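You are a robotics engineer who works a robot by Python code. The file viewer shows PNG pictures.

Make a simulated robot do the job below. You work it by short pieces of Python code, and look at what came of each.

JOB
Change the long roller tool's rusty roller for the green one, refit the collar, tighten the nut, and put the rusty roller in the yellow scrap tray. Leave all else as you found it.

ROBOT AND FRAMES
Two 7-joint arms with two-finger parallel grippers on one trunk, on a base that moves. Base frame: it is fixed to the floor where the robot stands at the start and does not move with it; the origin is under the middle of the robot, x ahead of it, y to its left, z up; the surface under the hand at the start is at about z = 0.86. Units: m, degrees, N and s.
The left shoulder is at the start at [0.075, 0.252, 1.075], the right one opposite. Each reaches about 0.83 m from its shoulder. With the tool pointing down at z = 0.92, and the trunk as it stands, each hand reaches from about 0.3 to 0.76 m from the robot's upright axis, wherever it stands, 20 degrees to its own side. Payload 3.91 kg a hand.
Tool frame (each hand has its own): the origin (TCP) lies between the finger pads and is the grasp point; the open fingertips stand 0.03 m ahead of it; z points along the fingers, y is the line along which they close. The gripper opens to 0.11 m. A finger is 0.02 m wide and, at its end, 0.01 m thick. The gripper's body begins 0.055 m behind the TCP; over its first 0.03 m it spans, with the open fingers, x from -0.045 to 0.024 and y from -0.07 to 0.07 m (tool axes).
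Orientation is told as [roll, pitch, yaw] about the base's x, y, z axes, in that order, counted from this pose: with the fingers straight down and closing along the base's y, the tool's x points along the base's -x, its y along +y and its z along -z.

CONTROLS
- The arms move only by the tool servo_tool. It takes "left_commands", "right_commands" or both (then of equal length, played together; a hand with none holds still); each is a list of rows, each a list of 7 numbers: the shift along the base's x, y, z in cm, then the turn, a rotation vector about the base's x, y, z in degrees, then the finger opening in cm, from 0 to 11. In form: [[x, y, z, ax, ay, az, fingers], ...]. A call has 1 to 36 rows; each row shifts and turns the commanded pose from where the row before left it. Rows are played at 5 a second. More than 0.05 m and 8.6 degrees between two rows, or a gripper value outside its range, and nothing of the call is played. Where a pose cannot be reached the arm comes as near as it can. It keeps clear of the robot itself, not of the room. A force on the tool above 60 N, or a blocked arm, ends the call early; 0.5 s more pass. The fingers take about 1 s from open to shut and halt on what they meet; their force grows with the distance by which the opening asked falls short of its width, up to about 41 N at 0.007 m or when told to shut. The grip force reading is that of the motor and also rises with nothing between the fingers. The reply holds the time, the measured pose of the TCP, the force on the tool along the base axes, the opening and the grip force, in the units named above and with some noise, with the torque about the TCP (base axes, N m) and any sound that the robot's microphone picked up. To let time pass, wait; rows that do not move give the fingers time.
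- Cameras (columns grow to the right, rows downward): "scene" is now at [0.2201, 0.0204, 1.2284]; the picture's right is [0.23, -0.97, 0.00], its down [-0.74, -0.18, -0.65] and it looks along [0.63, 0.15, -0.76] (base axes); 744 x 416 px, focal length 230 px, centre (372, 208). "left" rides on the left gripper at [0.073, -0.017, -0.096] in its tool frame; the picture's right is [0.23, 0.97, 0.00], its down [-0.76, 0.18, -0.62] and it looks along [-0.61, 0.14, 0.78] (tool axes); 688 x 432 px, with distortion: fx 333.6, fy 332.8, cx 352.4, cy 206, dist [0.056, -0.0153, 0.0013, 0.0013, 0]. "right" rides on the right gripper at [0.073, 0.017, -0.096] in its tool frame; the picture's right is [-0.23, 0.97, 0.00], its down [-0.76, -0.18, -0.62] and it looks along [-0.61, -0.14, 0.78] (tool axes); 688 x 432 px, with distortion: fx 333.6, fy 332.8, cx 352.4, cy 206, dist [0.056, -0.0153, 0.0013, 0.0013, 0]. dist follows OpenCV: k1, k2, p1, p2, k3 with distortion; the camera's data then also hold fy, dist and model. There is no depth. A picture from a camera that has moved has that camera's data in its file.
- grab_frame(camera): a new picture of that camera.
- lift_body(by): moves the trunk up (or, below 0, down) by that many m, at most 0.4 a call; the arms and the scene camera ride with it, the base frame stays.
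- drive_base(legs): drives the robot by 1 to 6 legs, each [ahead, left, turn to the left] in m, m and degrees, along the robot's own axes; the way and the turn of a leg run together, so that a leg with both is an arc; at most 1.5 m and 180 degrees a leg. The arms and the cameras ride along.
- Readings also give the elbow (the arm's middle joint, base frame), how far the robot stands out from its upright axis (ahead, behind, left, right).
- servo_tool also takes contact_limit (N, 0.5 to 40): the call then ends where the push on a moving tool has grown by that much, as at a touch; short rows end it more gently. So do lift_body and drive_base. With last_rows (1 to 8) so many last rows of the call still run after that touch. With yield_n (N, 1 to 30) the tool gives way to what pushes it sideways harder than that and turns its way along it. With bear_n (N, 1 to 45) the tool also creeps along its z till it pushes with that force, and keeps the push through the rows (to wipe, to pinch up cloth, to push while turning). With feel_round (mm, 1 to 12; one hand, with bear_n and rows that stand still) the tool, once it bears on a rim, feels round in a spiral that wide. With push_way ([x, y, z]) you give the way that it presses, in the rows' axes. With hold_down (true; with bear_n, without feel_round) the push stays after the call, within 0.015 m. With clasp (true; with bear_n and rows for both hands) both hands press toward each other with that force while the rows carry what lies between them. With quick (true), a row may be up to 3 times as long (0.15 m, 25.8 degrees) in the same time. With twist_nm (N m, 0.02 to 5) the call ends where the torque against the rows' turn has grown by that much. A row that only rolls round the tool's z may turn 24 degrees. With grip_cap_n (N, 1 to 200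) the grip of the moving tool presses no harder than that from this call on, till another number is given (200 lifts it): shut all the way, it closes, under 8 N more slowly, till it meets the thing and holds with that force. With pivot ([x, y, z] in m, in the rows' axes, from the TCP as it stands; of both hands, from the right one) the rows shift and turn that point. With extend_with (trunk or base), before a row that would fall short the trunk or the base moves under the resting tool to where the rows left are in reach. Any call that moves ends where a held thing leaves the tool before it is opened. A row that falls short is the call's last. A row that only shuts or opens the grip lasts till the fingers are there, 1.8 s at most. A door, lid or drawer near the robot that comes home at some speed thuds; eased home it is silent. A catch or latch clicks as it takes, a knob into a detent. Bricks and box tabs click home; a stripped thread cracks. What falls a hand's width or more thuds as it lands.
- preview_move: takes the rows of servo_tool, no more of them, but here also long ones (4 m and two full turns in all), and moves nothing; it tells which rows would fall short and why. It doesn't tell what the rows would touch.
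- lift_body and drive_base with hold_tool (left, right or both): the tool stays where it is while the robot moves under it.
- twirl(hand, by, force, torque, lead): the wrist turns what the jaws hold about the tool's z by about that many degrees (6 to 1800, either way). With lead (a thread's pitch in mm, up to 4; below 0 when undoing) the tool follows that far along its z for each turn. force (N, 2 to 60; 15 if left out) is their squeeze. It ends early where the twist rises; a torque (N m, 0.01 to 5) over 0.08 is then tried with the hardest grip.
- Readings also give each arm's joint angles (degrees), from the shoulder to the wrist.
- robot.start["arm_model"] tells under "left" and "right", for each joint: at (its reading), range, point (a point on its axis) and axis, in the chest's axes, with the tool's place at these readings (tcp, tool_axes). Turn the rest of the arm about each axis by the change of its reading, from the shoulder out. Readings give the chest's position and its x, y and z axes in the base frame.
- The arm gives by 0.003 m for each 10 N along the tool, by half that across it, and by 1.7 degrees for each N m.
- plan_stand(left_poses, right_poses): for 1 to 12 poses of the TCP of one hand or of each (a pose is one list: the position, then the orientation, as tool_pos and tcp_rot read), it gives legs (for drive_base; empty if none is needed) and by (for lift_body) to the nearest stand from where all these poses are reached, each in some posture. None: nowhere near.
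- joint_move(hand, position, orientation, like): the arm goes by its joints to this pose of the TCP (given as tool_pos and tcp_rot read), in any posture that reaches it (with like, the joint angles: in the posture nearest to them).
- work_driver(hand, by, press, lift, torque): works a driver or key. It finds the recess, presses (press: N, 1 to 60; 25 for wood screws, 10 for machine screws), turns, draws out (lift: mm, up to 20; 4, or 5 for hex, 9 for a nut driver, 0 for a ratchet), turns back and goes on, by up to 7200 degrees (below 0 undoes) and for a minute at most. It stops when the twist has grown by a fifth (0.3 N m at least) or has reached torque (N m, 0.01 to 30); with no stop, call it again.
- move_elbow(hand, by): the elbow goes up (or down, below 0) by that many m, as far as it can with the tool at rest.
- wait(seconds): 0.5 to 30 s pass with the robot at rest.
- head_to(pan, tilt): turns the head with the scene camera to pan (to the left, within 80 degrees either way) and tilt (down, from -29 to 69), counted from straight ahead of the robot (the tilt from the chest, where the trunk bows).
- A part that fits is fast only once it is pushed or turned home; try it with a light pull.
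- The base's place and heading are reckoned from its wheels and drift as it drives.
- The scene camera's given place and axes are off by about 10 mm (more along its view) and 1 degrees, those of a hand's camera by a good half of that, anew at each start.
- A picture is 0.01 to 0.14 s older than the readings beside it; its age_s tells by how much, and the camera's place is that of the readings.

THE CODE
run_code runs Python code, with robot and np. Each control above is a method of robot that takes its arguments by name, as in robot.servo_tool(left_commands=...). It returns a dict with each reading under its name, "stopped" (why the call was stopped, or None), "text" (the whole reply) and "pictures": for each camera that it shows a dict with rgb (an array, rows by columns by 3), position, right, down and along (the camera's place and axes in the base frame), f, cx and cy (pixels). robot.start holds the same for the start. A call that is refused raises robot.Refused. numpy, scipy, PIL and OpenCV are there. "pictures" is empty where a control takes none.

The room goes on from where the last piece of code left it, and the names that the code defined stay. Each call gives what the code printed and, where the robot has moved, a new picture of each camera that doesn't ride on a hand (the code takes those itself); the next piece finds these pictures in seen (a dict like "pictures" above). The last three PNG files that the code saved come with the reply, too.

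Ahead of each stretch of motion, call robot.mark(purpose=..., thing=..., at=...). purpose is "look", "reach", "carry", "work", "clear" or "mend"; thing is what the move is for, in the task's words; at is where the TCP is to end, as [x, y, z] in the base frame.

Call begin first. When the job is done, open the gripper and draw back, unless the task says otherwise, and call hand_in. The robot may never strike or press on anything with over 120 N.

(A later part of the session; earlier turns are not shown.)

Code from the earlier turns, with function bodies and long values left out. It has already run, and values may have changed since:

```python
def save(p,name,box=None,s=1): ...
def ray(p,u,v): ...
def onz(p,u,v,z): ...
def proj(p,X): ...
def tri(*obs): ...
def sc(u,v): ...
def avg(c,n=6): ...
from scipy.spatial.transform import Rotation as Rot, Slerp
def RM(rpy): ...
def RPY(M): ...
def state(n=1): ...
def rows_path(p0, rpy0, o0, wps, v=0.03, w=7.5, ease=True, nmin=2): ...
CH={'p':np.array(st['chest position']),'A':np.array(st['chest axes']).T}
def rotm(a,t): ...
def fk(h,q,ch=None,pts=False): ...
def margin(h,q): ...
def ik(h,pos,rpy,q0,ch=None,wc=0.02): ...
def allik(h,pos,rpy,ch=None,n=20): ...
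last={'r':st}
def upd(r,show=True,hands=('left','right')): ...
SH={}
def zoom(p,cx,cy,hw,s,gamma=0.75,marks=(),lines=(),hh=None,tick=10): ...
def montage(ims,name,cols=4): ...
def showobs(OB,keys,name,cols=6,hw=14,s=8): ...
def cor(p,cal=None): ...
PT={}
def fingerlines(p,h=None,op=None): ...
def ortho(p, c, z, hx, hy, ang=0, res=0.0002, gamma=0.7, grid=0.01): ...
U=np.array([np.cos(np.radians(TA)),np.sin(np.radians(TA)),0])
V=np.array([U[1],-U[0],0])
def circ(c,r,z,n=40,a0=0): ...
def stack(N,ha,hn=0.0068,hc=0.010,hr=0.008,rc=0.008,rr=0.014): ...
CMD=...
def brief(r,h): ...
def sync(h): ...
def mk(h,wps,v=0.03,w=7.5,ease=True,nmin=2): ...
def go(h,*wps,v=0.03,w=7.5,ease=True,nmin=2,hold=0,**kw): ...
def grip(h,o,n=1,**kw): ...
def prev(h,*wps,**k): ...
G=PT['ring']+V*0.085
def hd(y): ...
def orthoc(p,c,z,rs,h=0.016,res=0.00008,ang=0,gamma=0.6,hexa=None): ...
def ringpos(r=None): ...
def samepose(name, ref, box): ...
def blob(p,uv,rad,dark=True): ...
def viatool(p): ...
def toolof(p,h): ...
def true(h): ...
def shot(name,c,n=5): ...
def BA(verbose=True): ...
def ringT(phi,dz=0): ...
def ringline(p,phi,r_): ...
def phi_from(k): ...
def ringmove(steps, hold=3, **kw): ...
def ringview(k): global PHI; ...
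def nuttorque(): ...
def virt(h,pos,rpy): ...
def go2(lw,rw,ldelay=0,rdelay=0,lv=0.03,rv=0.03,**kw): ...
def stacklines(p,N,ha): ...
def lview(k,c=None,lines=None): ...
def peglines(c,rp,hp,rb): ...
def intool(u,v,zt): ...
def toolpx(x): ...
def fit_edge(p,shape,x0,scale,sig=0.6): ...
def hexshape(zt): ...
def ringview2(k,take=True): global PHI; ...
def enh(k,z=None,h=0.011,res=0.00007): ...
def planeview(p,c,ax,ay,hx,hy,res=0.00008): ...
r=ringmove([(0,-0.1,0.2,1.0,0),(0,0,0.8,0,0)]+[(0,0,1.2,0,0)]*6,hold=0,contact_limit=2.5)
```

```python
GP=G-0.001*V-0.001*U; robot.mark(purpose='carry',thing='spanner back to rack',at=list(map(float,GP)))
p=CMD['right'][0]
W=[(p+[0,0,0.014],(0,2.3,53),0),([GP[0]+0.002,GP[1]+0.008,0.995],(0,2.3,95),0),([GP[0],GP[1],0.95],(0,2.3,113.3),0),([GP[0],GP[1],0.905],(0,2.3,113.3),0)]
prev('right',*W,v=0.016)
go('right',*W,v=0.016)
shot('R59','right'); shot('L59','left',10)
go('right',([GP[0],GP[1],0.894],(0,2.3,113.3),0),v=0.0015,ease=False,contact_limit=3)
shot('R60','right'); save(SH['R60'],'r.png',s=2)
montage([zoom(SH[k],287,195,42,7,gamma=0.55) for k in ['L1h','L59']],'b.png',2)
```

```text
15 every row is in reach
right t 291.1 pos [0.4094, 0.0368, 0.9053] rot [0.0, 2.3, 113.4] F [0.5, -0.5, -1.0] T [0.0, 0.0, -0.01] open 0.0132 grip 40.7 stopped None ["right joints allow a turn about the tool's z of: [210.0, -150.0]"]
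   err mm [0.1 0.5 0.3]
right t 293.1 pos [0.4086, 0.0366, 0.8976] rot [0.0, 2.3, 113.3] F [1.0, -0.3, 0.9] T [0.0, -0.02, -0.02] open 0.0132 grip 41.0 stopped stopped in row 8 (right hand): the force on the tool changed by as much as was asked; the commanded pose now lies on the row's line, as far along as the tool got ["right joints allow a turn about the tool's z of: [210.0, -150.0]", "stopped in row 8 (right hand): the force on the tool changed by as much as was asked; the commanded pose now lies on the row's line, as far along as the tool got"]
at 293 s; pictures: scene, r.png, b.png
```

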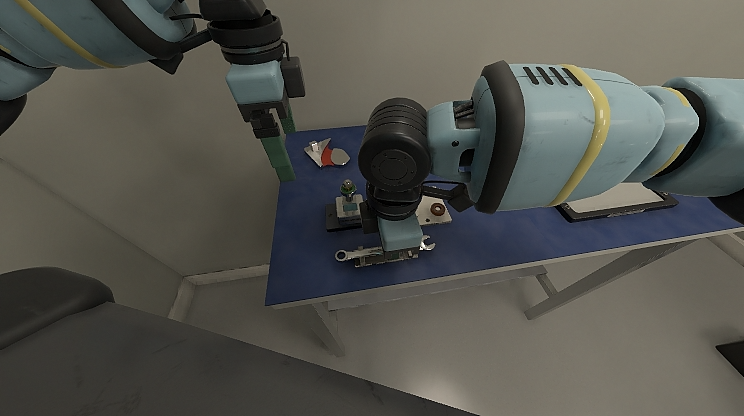

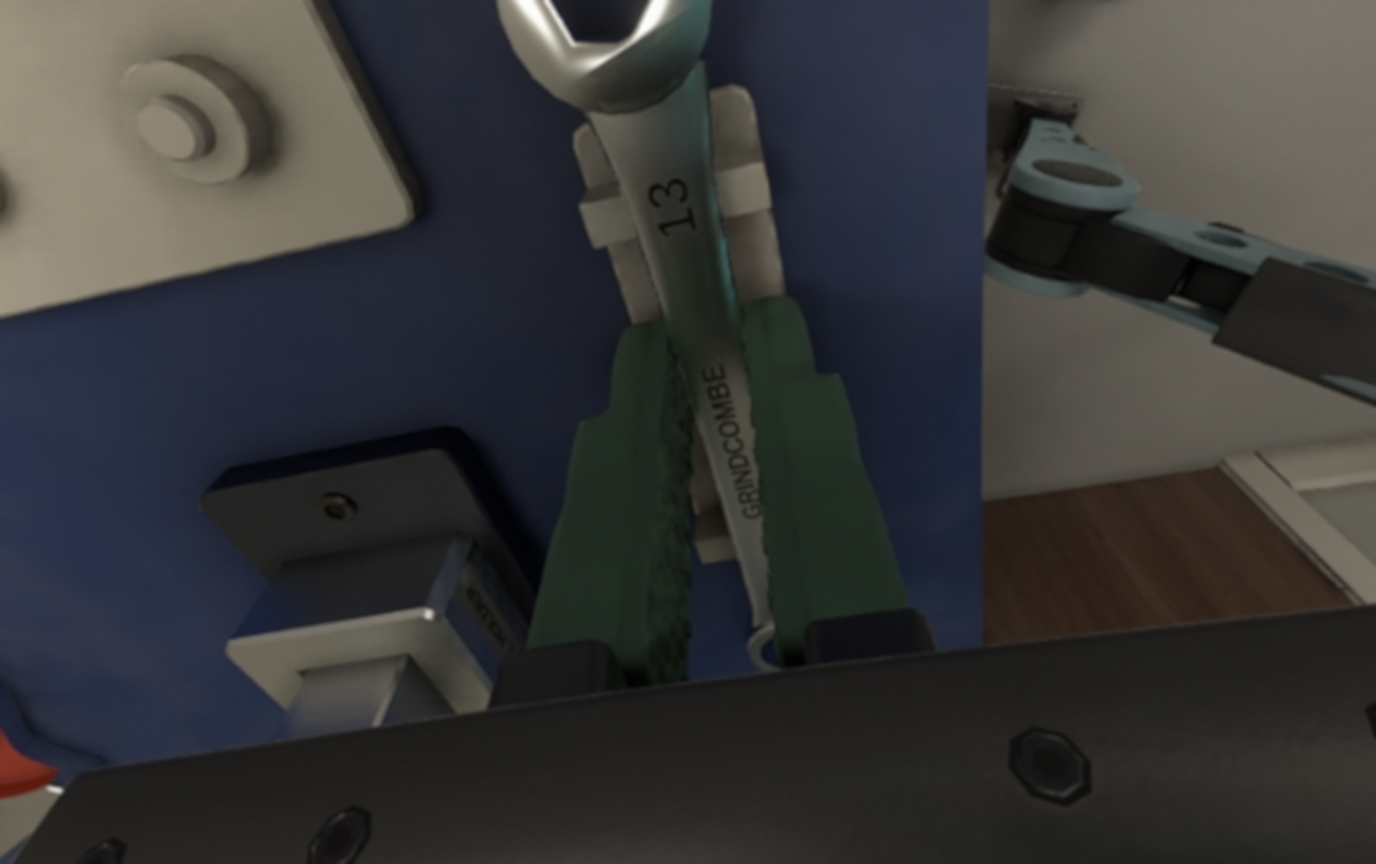

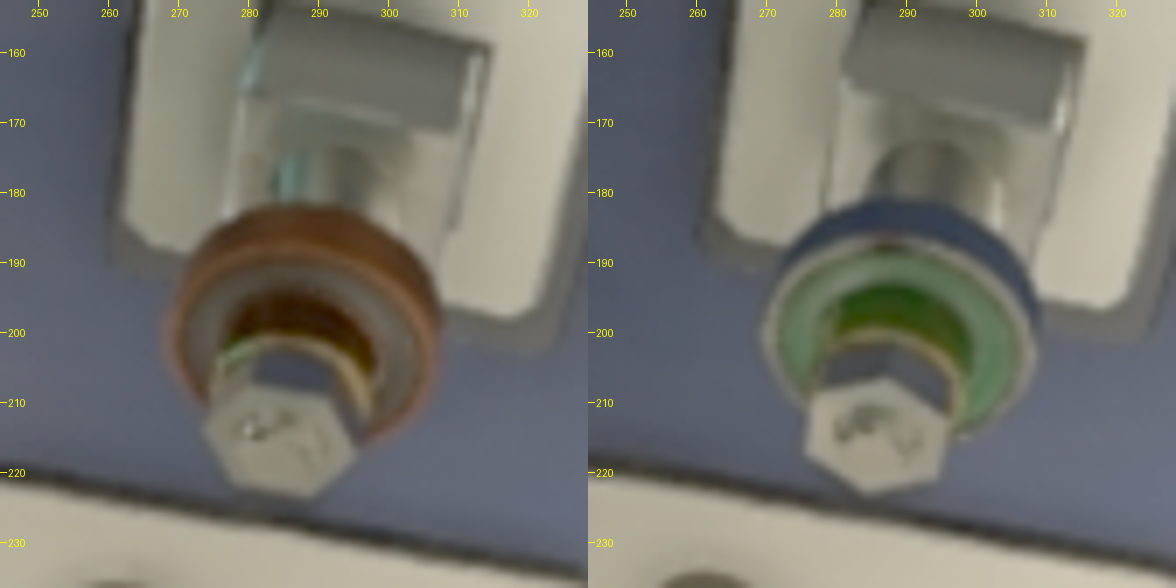

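```python
zoom(SH['S46'],497,128,40,12,gamma=0.7,hh=26).save('a.png')
zoom(SH['R0'],385,322,60,8,gamma=0.7,hh=30).save('b.png')
q=cor(SH['S46'])
for uv in [(483.5,142.5),(527.5,137)]: print(onz(q,*uv,0.858))
```

```text
[ 0.7962 -0.1439  0.858 ]
[ 0.8518 -0.2627  0.858 ]
at 293 s; pictures: a.png, b.png
```

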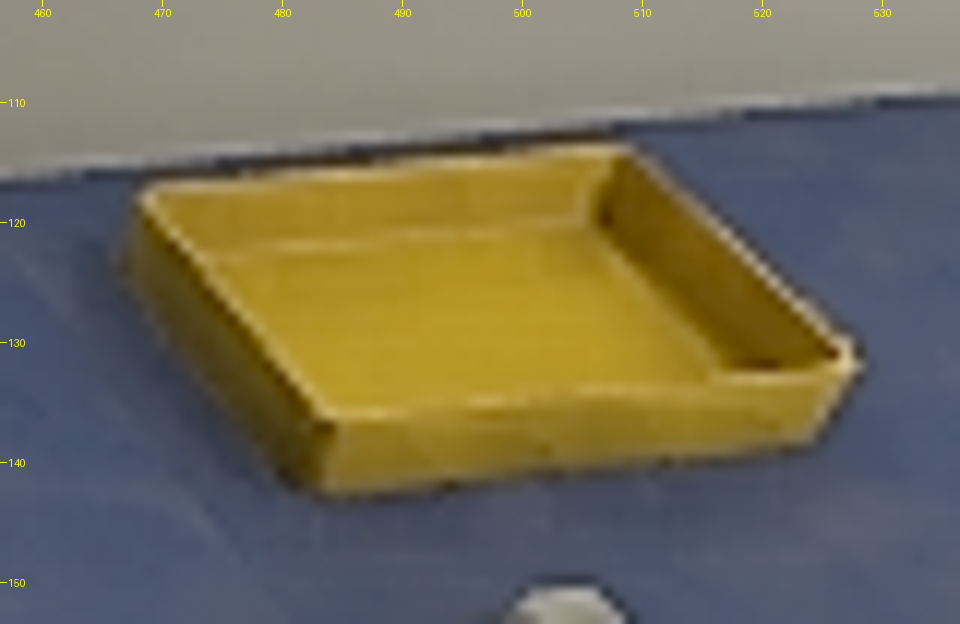

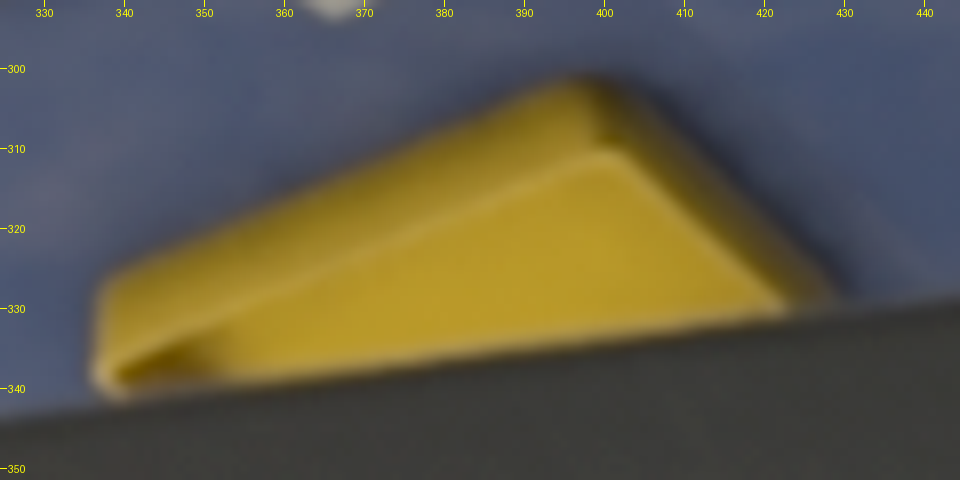

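```python
r0=cor(SH['R0'])
print(tri((q,483.3,136.3),(r0,400.5,310.5)),tri((q,527.8,132),(r0,336.5,339)),tri((q,483,143),(r0,397.5,300.5)))
cs=np.array([onz(q,*uv,0.880) for uv in [(483.3,136.3),(527.8,132),(508.5,113.7),(468,117.5)]]); print(cs,cs.mean(0)); TC=cs.mean(0)
def lean(yaw,t,az=5):
    # fingers lean by t degrees toward heading az
    return RPY(Rot.from_rotvec(np.radians(t)*np.array([np.sin(np.radians(az)),-np.cos(np.radians(az)),0])).as_matrix()@RM((0,0,yaw)))
tipT=TC-0.01*U; tipT[2]=0.868
for t in [0,10,20,30]:
    e=lean(24,t); p=tipT-0.03*RM(e)[:,2]+[0,0,0.014*np.sin(np.radians(t))]
    print(t,e,p); print(robot.plan_stand(right_poses=[[*map(float,p),*map(float,e)],[*map(float,p+[0,0,0.05]),*map(float,e)]])['text'])
print(last['r']['text'])
```

```text
(array([ 0.8023, -0.1391,  0.8712]), [0.0010229454818757205, 0.0010229454818756361]) (array([ 0.852 , -0.2564,  0.8726]), [0.00018419359002022753, 0.00018419359002039282]) (array([ 0.7884, -0.1411,  0.8612]), [7.875633214458701e-05, 7.875633214464348e-05])
[[ 0.7894 -0.1351  0.88  ]
 [ 0.8383 -0.2506  0.88  ]
 [ 0.9256 -0.2124  0.88  ]
 [ 0.8756 -0.0979  0.88  ]] [ 0.8572 -0.174   0.88  ]
0 [ 0.  0. 24.] [ 0.8481 -0.178   0.898 ]
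legs: [[0.15, -0.075, 0.0], [0.0, 0.0, 30.0]]
by: 0.0
10 [-3.2855 -9.45   24.2716] [ 0.8429 -0.1785  0.9   ]
legs: [[0.225, -0.15, 0.0], [0.0, 0.0, 15.0]]
by: 0.0
20 [ -6.7579 -18.8678  25.1241] [ 0.8379 -0.1789  0.901 ]
legs: [[0.15, -0.075, 0.0], [0.0, 0.0, 15.0]]
by: 0.0
30 [-10.6455 -28.2136  26.6825] [ 0.8331 -0.1793  0.901 ]
legs: [[0.225, -0.15, 0.0]]
by: 0.0
clock: 293.1
left_tool_pos: [0.4634, 0.2154, 1.0363]
left_tcp_rot: [0.0, -0.1, -64.8]
left_contact_force: [0.4, 0.0, 0.1]
left_torque: [-0.04, 0.01, 0.01]
left_opening: 0.1101
left_grip_force: 0.0
left_joint angles: [134.5, 46.6, -80.1, 109.7, 105.5, -104.7, 1.1]
left_elbow: [0.3186, 0.4737, 1.1405]
right_tool_pos: [0.4086, 0.0366, 0.8976]
right_tcp_rot: [0.0, 2.3, 113.3]
right_contact_force: [1.0, -0.3, 0.9]
right_torque: [0.0, -0.02, -0.02]
right_opening: 0.0132
right_grip_force: 41.0
right_joint angles: [131.5, 6.9, -98.1, 103.3, 97.6, -83.2, -18.1]
right_elbow: [0.4054, -0.2632, 1.1303]
right joints allow a turn about the tool's z of: [210.0, -150.0]
trunk travel left (down, up): [-0.34, 0.174]
robot x, y, heading: [0.0002, -0.001, 0.3]
stands out: [0.532, 0.308, 0.543, 0.323]
chest position: [0.0576, 0.0007, 1.0862]
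chest axes: [[0.8539, 0.0, -0.5205], [0.0, 1.0, 0.0], [0.5205, 0.0, 0.8539]]
head pan, tilt: [13.5, 49.5]
stopped in row 8 (right hand): the force on the tool changed by as much as was asked; the commanded pose now lies on the row's line, as far along as the tool got
at 293 s; pictures: scene
```

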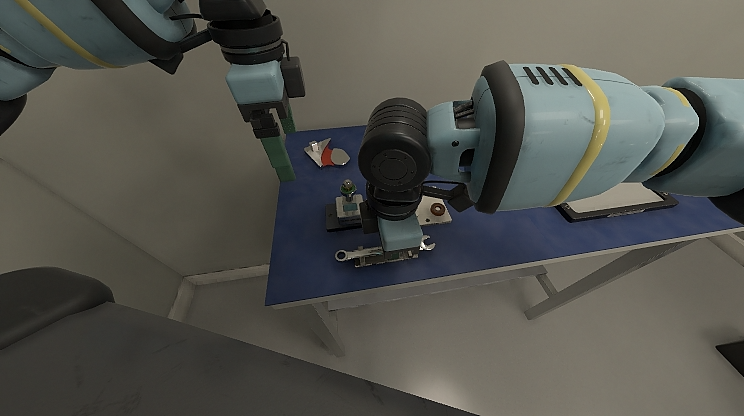

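```python
print('left knee',tri((cor(SH['R1']),1037/2,127/2),(cor(SH['R14']),860/2,208/2),(cor(SH['R2']),1070/2,150/2)))
print('left foot toe',onz(cor(SH['R14']),815/2,42/2,0.02),onz(cor(SH['R14']),787/2,93/2,0.02))
q0=cor(SH['S0'])
print('table leg foot',onz(q0,340,356,0),onz(q0,530,319,0),'wall',onz(q0,185,280,0),onz(q0,175,318,0))
print('table edge',[round(float(onz(q0,*uv,0.859)@U),3) for uv in [(264,305.5),(500,267),(740,228)]])
print('chest plate',[onz(cor(SH['R14']),u/2,v/2,z).round(3) for u,v,z in [(1270,335,0.80),(1270,335,0.85),(990,515,0.8),(990,515,0.85)]])
def chest_at(x,y,hdg):
    Rz=Rot.from_euler('z',hdg,degrees=True).as_matrix(); return {'p':np.array([x,y,0])+Rz@CH['p'],'A':Rz@CH['A']}
for st_ in [(0.10,-0.03,23),(0.12,-0.04,23),(0.14,-0.05,20),(0.15,-0.075,23)]:
    for yw in (60,):
        for z in (0.893,0.98):
            qq,e=ik('right',np.array([0.857,-0.18,z]),(0,0,yw),np.array(last['r']['right_joint angles']),chest_at(*st_)); print(st_,yw,z,qq.round(0),round(e,3))
```

```text
left knee (array([0.1098, 0.0704, 0.4342]), [0.0009440193920826502, 0.001354527088012562, 0.0013626308657132124])
left foot toe [0.0999 0.063  0.02  ] [0.1   0.147 0.02 ]
table leg foot [0.3127 0.1929 0.    ] [ 0.6848 -0.6645  0.    ] wall [0.442  1.1307 0.    ] [0.2667 1.0359 0.    ]
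table edge [0.336, 0.334, 0.331]
chest plate [array([ 0.025, -0.136,  0.8  ]), array([ 0.109, -0.159,  0.85 ]), array([0.022, 0.118, 0.8  ]), array([0.107, 0.051, 0.85 ])]
(0.1, -0.03, 23) 60 0.893 [ 128.   45. -103.   56.   99.  -86.  -26.] 0.0
(0.1, -0.03, 23) 60 0.98 [ 139.   42. -107.   53.  104.  -93.  -28.] 0.001
(0.12, -0.04, 23) 60 0.893 [ 129.   47. -103.   64.   98.  -86.  -21.] 0.0
(0.12, -0.04, 23) 60 0.98 [ 140.   45. -107.   61.  103.  -93.  -22.] 0.001
(0.14, -0.05, 20) 60 0.893 [ 129.   43. -103.   67.   98.  -85.  -17.] 0.0
(0.14, -0.05, 20) 60 0.98 [ 139.   41. -106.   64.  104.  -92.  -19.] 0.0
(0.15, -0.075, 23) 60 0.893 [ 129.   47. -102.   74.   97.  -85.  -12.] 0.0
(0.15, -0.075, 23) 60 0.98 [ 140.   46. -105.   71.  103.  -93.  -13.] 0.0
at 293 s; pictures: none, as the robot has not moved
```

```python
CMD['right']=[np.array([GP[0],GP[1],0.8973]),np.array([0,2.3,113.3]),0]
robot.mark(purpose='clear',thing='spanner',at=[float(GP[0]),float(GP[1]),0.925])
grip('right',0.032); shot('R61','right')
RP=np.array([0.5183,-0.0365,0.9022])
robot.mark(purpose='reach',thing='rusty roller',at=list(map(float,RP)))
go('right',([GP[0],GP[1],0.925],(0,2,113),0.036),([0.46,0.0,0.95],95,0.044),([RP[0],RP[1],0.93],80,0.044),(RP,80,0.044),v=0.014)
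shot('R62','right'); save(SH['R62'],'r.png',s=2)
p=SH['R62']; zoom(p,353,175,50,7,gamma=0.6,lines=[proj(virt('right',(0,0,0),(0,0,0)),circ((0,0),0.0138,-0.022))]).save('b.png')
```

```text
right t 293.7 pos [0.4092, 0.037, 0.899] rot [0.0, 2.3, 113.4] F [-0.9, 0.8, -0.9] T [0.0, -0.05, -0.01] open 0.0322 grip 0.0 stopped None ["right joints allow a turn about the tool's z of: [210.0, -150.0]"]
right t 297.2 pos [0.517, -0.0354, 0.903] rot [0.1, 0.4, 80.0] F [0.8, 0.4, 0.5] T [0.01, 0.0, 0.02] open 0.0438 grip 0.1 stopped None ["right joints allow a turn about the tool's z of: [180.0, -160.0]"]
   err mm [-1.3  1.1  0.8]
at 297 s; pictures: scene, r.png, b.png
```

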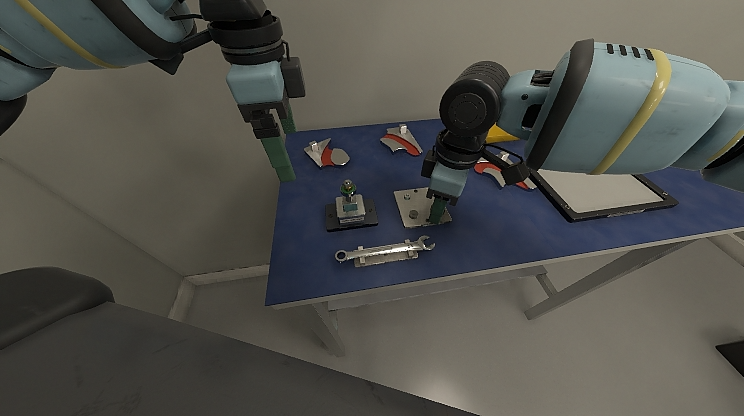

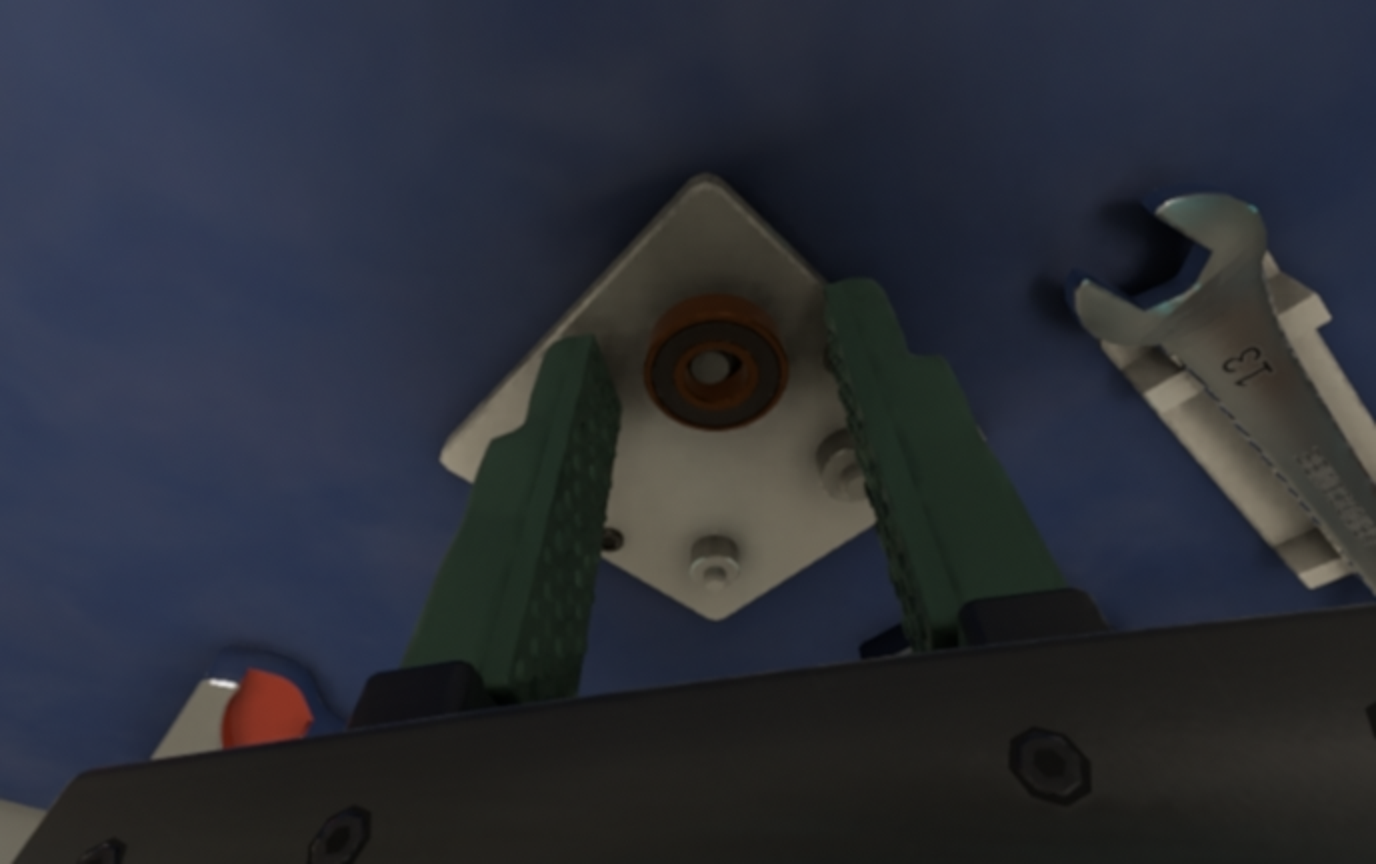

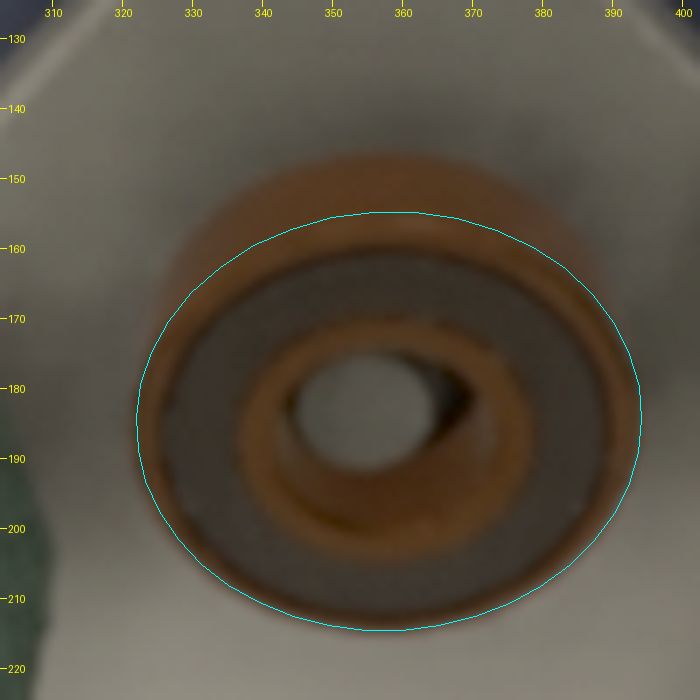

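```python
r=grip('right',0.0,grip_cap_n=22)
if 0.025<r['right_opening']<0.029:
    robot.mark(purpose='carry',thing='rusty roller',at=[0.86,-0.177,0.893])
    W=[(RP+[0,0,0.025],80,0),([0.545,-0.12,0.98],65,0),([0.615,-0.36,0.98],25,0)]
    prev('right',*W,v=0.025); r=go('right',*W,v=0.025)
    if not r['stopped']:
        r=upd(robot.drive_base(legs=[[0.111,-0.06,20]])); sync('right');sync('left')
shot('R63','right');shot('S63','scene'); save(SH['R63'],'r.png',s=2)
```

```text
right t 298.5 pos [0.5171, -0.0355, 0.903] rot [0.1, 0.0, 80.1] F [-0.3, 0.2, 0.6] T [0.0, 0.03, 0.01] open 0.0272 grip 19.7 stopped None ["right joints allow a turn about the tool's z of: [180.0, -160.0]"]
18 every row is in reach
right t 302.6 pos [0.6135, -0.3612, 0.9807] rot [-0.1, 0.2, 24.7] F [-0.4, -0.3, 0.5] T [0.0, 0.02, 0.01] open 0.027 grip 18.9 stopped None ["right joints allow a turn about the tool's z of: [170.0, -170.0]"]
   err mm [-1.5 -1.2  0.7]
clock: 304.4
left_tool_pos: [0.4734, 0.3275, 1.0352]
left_tcp_rot: [0.1, -0.2, -43.9]
left_contact_force: [0.9, 0.0, 0.2]
left_torque: [0.01, 0.0, -0.01]
left_opening: 0.1101
left_grip_force: 0.1
left_joint angles: [134.6, 46.6, -80.1, 109.7, 105.6, -104.8, 1.2]
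left_elbow: [0.241, 0.5158, 1.1366]
right_tool_pos: [0.8193, -0.1562, 0.9812]
right_tcp_rot: [0.0, 0.0, 45.7]
right_contact_force: [-0.4, -0.8, -0.6]
right_torque: [-0.01, -0.02, -0.02]
right_opening: 0.027
right_grip_force: 19.4
right_joint angles: [138.1, 44.5, -101.9, 70.4, 101.2, -93.9, 0.3]
right_elbow: [0.5838, -0.3569, 1.1457]
trunk travel left (down, up): [-0.339, 0.175]
robot x, y, heading: [0.1159, -0.0373, 21.0]
stands out: [0.663, 0.308, 0.543, 0.534]
chest position: [0.1716, -0.0183, 1.0864]
chest axes: [[0.7967, 0.3052, -0.5217], [-0.3577, 0.9338, 0.0], [0.4872, 0.1866, 0.8531]]
head pan, tilt: [13.5, 49.5]
at 304 s; pictures: scene, r.png
```

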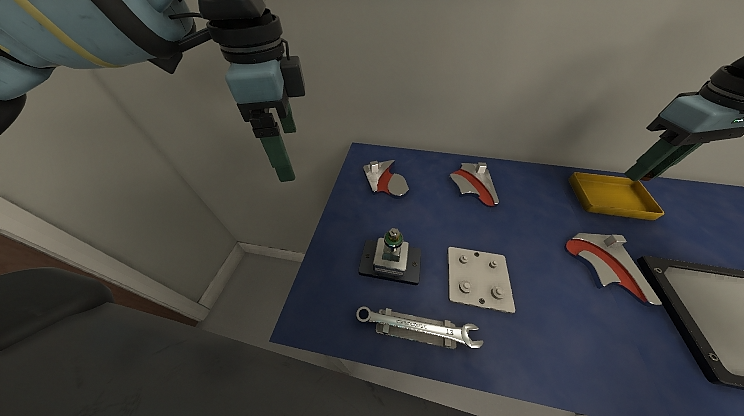

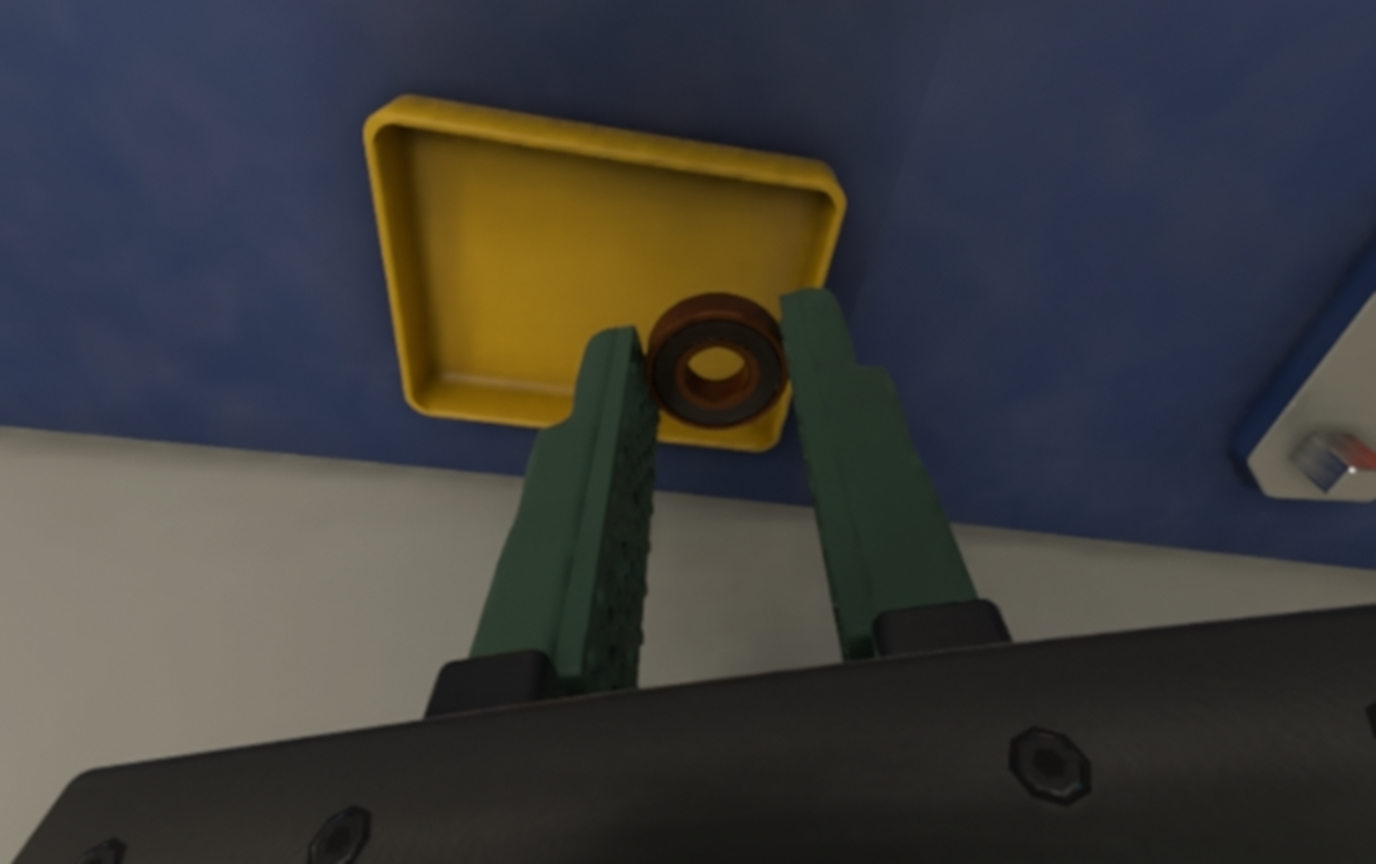

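```python
q=cor(SH['R63']); cs=np.array([onz(q,u/2,v/2,0.878) for u,v in [(362,113),(849,188),(777,454),(408,414)]]); print(cs,cs.mean(0))
print(tri((q,362/2,113/2),(cor(SH['S63']),665,214)),tri((q,849/2,188/2),(cor(SH['S63']),589,206)))
TC=cs.mean(0)
robot.mark(purpose='carry',thing='rusty roller',at=[float(TC[0]),float(TC[1]),0.892])
W=[([TC[0],TC[1],0.935],30,0),([TC[0],TC[1],0.902],30,0)]
prev('right',*W,([TC[0],TC[1],0.885],30,0),v=0.015)
r=go('right',*W,v=0.015)
if not r['stopped']:
    r=go('right',([TC[0],TC[1],0.884],30,0),v=0.002,ease=False,contact_limit=3)
shot('R64','right'); save(SH['R64'],'r.png',s=1.5)
```

```text
[[ 0.8455 -0.2461  0.878 ]
 [ 0.7922 -0.1274  0.878 ]
 [ 0.8826 -0.0854  0.878 ]
 [ 0.9365 -0.2059  0.878 ]] [ 0.8642 -0.1662  0.878 ]
(array([ 0.8443, -0.2456,  0.8804]), [0.00020898008442113035, 0.0002089800844211554]) (array([ 0.7917, -0.1279,  0.8765]), [0.0012728944454202806, 0.0012728944454204049])
10 every row is in reach
right t 306.5 pos [0.8646, -0.1667, 0.9012] rot [0.1, -0.1, 30.2] F [-0.3, 0.5, -0.2] T [-0.01, 0.0, -0.03] open 0.027 grip 19.3 stopped None ["right joints allow a turn about the tool's z of: [160.0, -180.0]"]
   err mm [ 0.4 -0.5 -0.8]
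right t 308.3 pos [0.8651, -0.1681, 0.894] rot [0.1, -0.1, 30.2] F [-0.5, -0.2, -0.1] T [0.0, -0.05, -0.01] open 0.027 grip 19.3 stopped stopped in row 6 (right hand): the force on the tool changed by as much as was asked; the commanded pose now lies on the row's line, as far along as the tool got ["right joints allow a turn about the tool's z of: [170.0, -180.0]", "stopped in row 6 (right hand): the force on the tool changed by as much as was asked; the commanded pose now lies on the row's line, as far along as the tool got"]
at 308 s; pictures: scene, r.png
```

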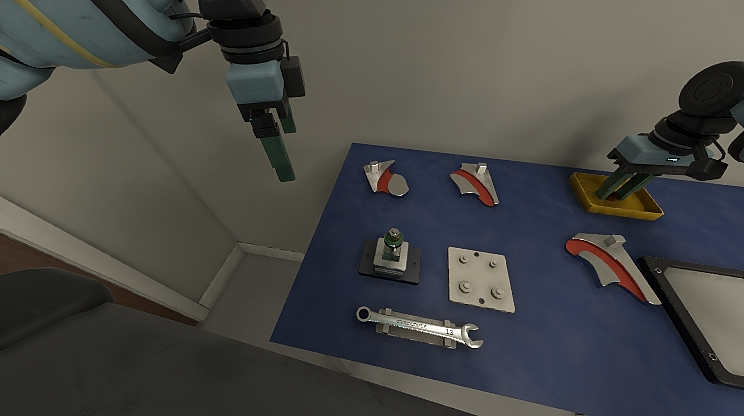

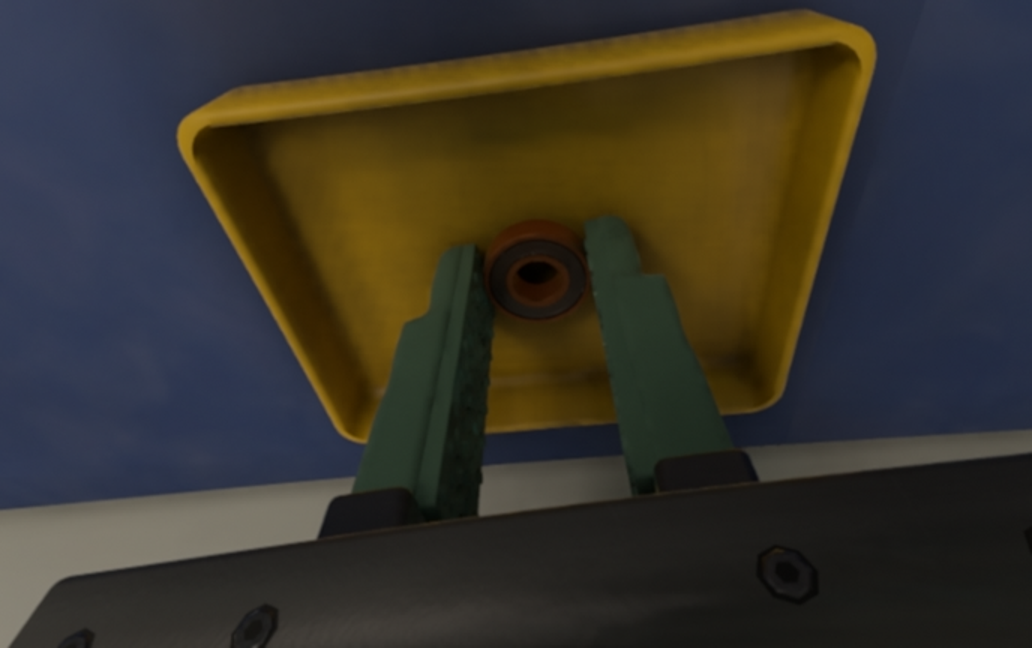

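```python
p=CMD['right'][0].copy(); E=np.array([0.76,-0.22,1.05])
robot.mark(purpose='clear',thing='rusty roller',at=list(map(float,E)))
grip('right',0.045)
go('right',(p+[0,0,0.06],30,0.055),(E,30,0.11),v=0.025)
shot('R65','right',8);shot('S65','scene',10)
save(SH['R65'],'r.png',s=1.5)
zoom(SH['S65'],435,270,90,6,gamma=0.75).save('b.png')
q=cor(SH['S65'])
zoom(SH['S65'],520,240,210,3,gamma=0.8,hh=120,tick=50,marks=proj(q,np.array([PT[k] for k in ['ring','knob','tip1','nuttop','pholeN','tc1','tc2']]))).save('c.png')
```

```text
right t 308.9 pos [0.8651, -0.1682, 0.894] rot [0.1, -0.1, 30.2] F [0.7, -0.3, 0.2] T [0.01, -0.02, -0.01] open 0.0448 grip 0.1 stopped None ["right joints allow a turn about the tool's z of: [170.0, -180.0]"]
right t 311.5 pos [0.7587, -0.2191, 1.0498] rot [-0.1, 0.1, 29.6] F [0.1, -0.3, -0.8] T [-0.01, -0.01, 0.02] open 0.1094 grip 0.0 stopped None ["right joints allow a turn about the tool's z of: [150.0, -190.0]"]
   err mm [-1.3  0.9 -0.2]
at 312 s; pictures: scene, r.png, b.png, c.png
```

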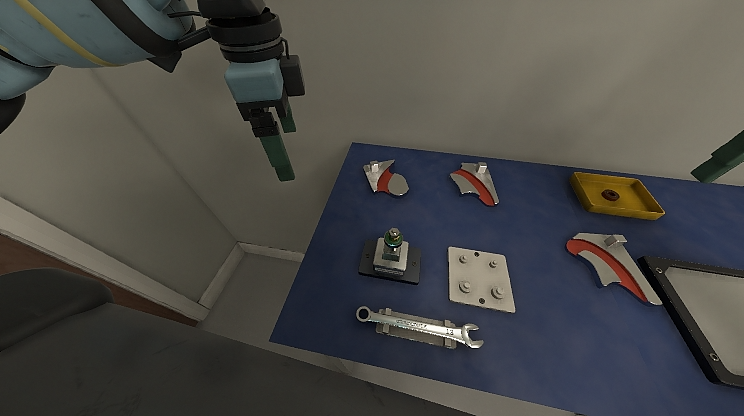

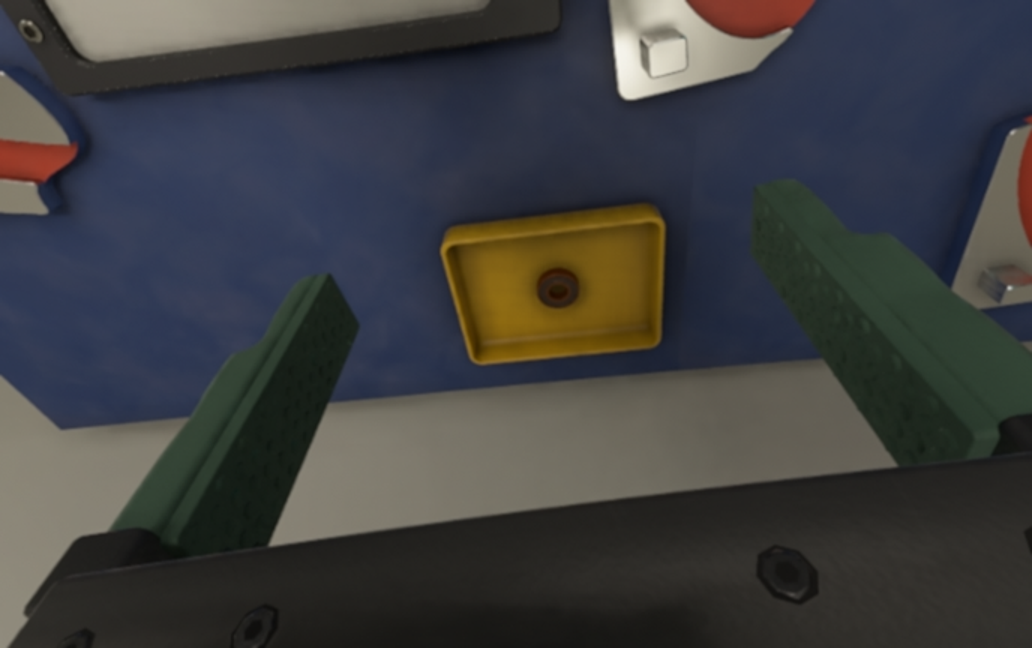

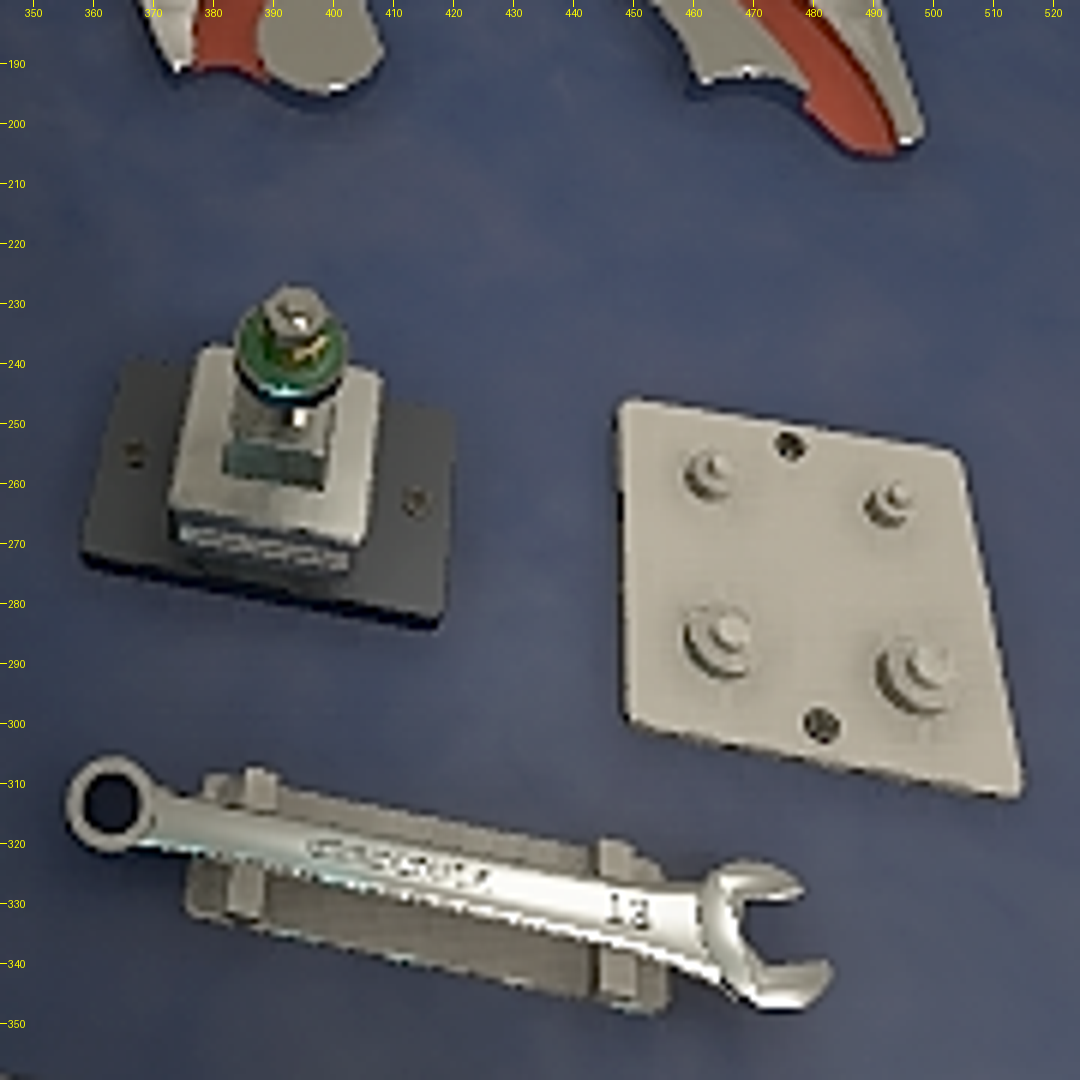

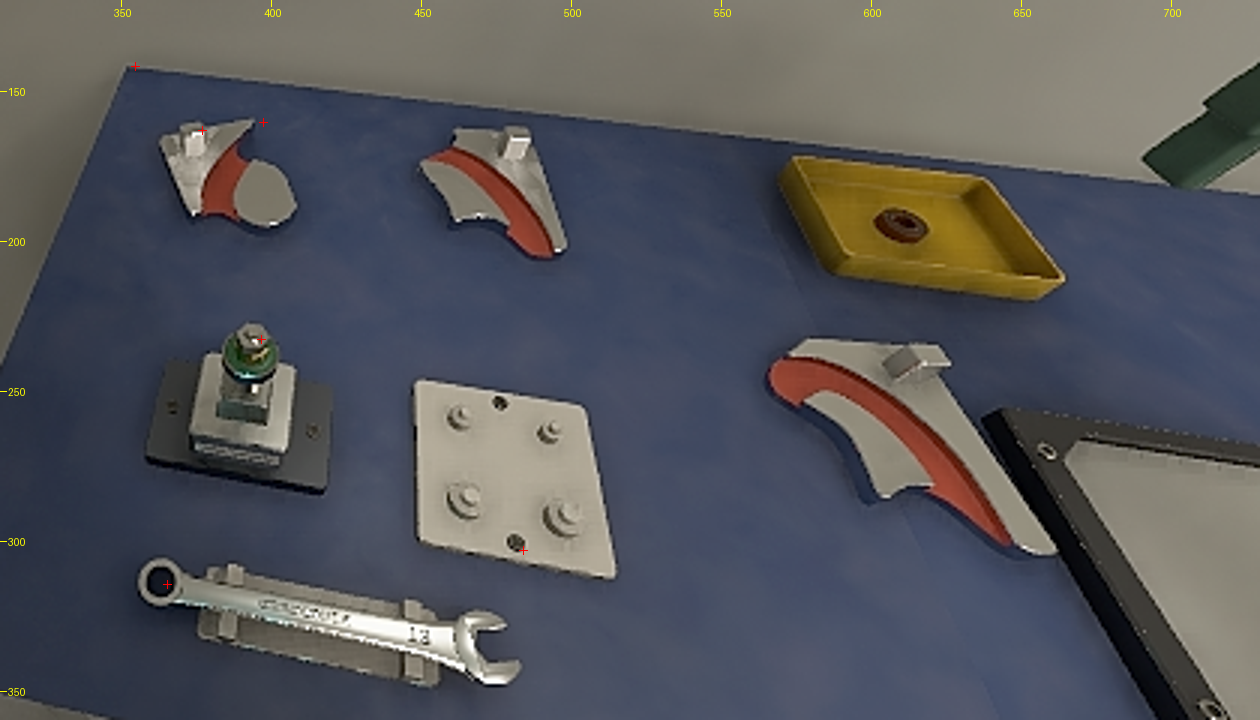

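Request:
hand_in()

```text
Handed in.
```

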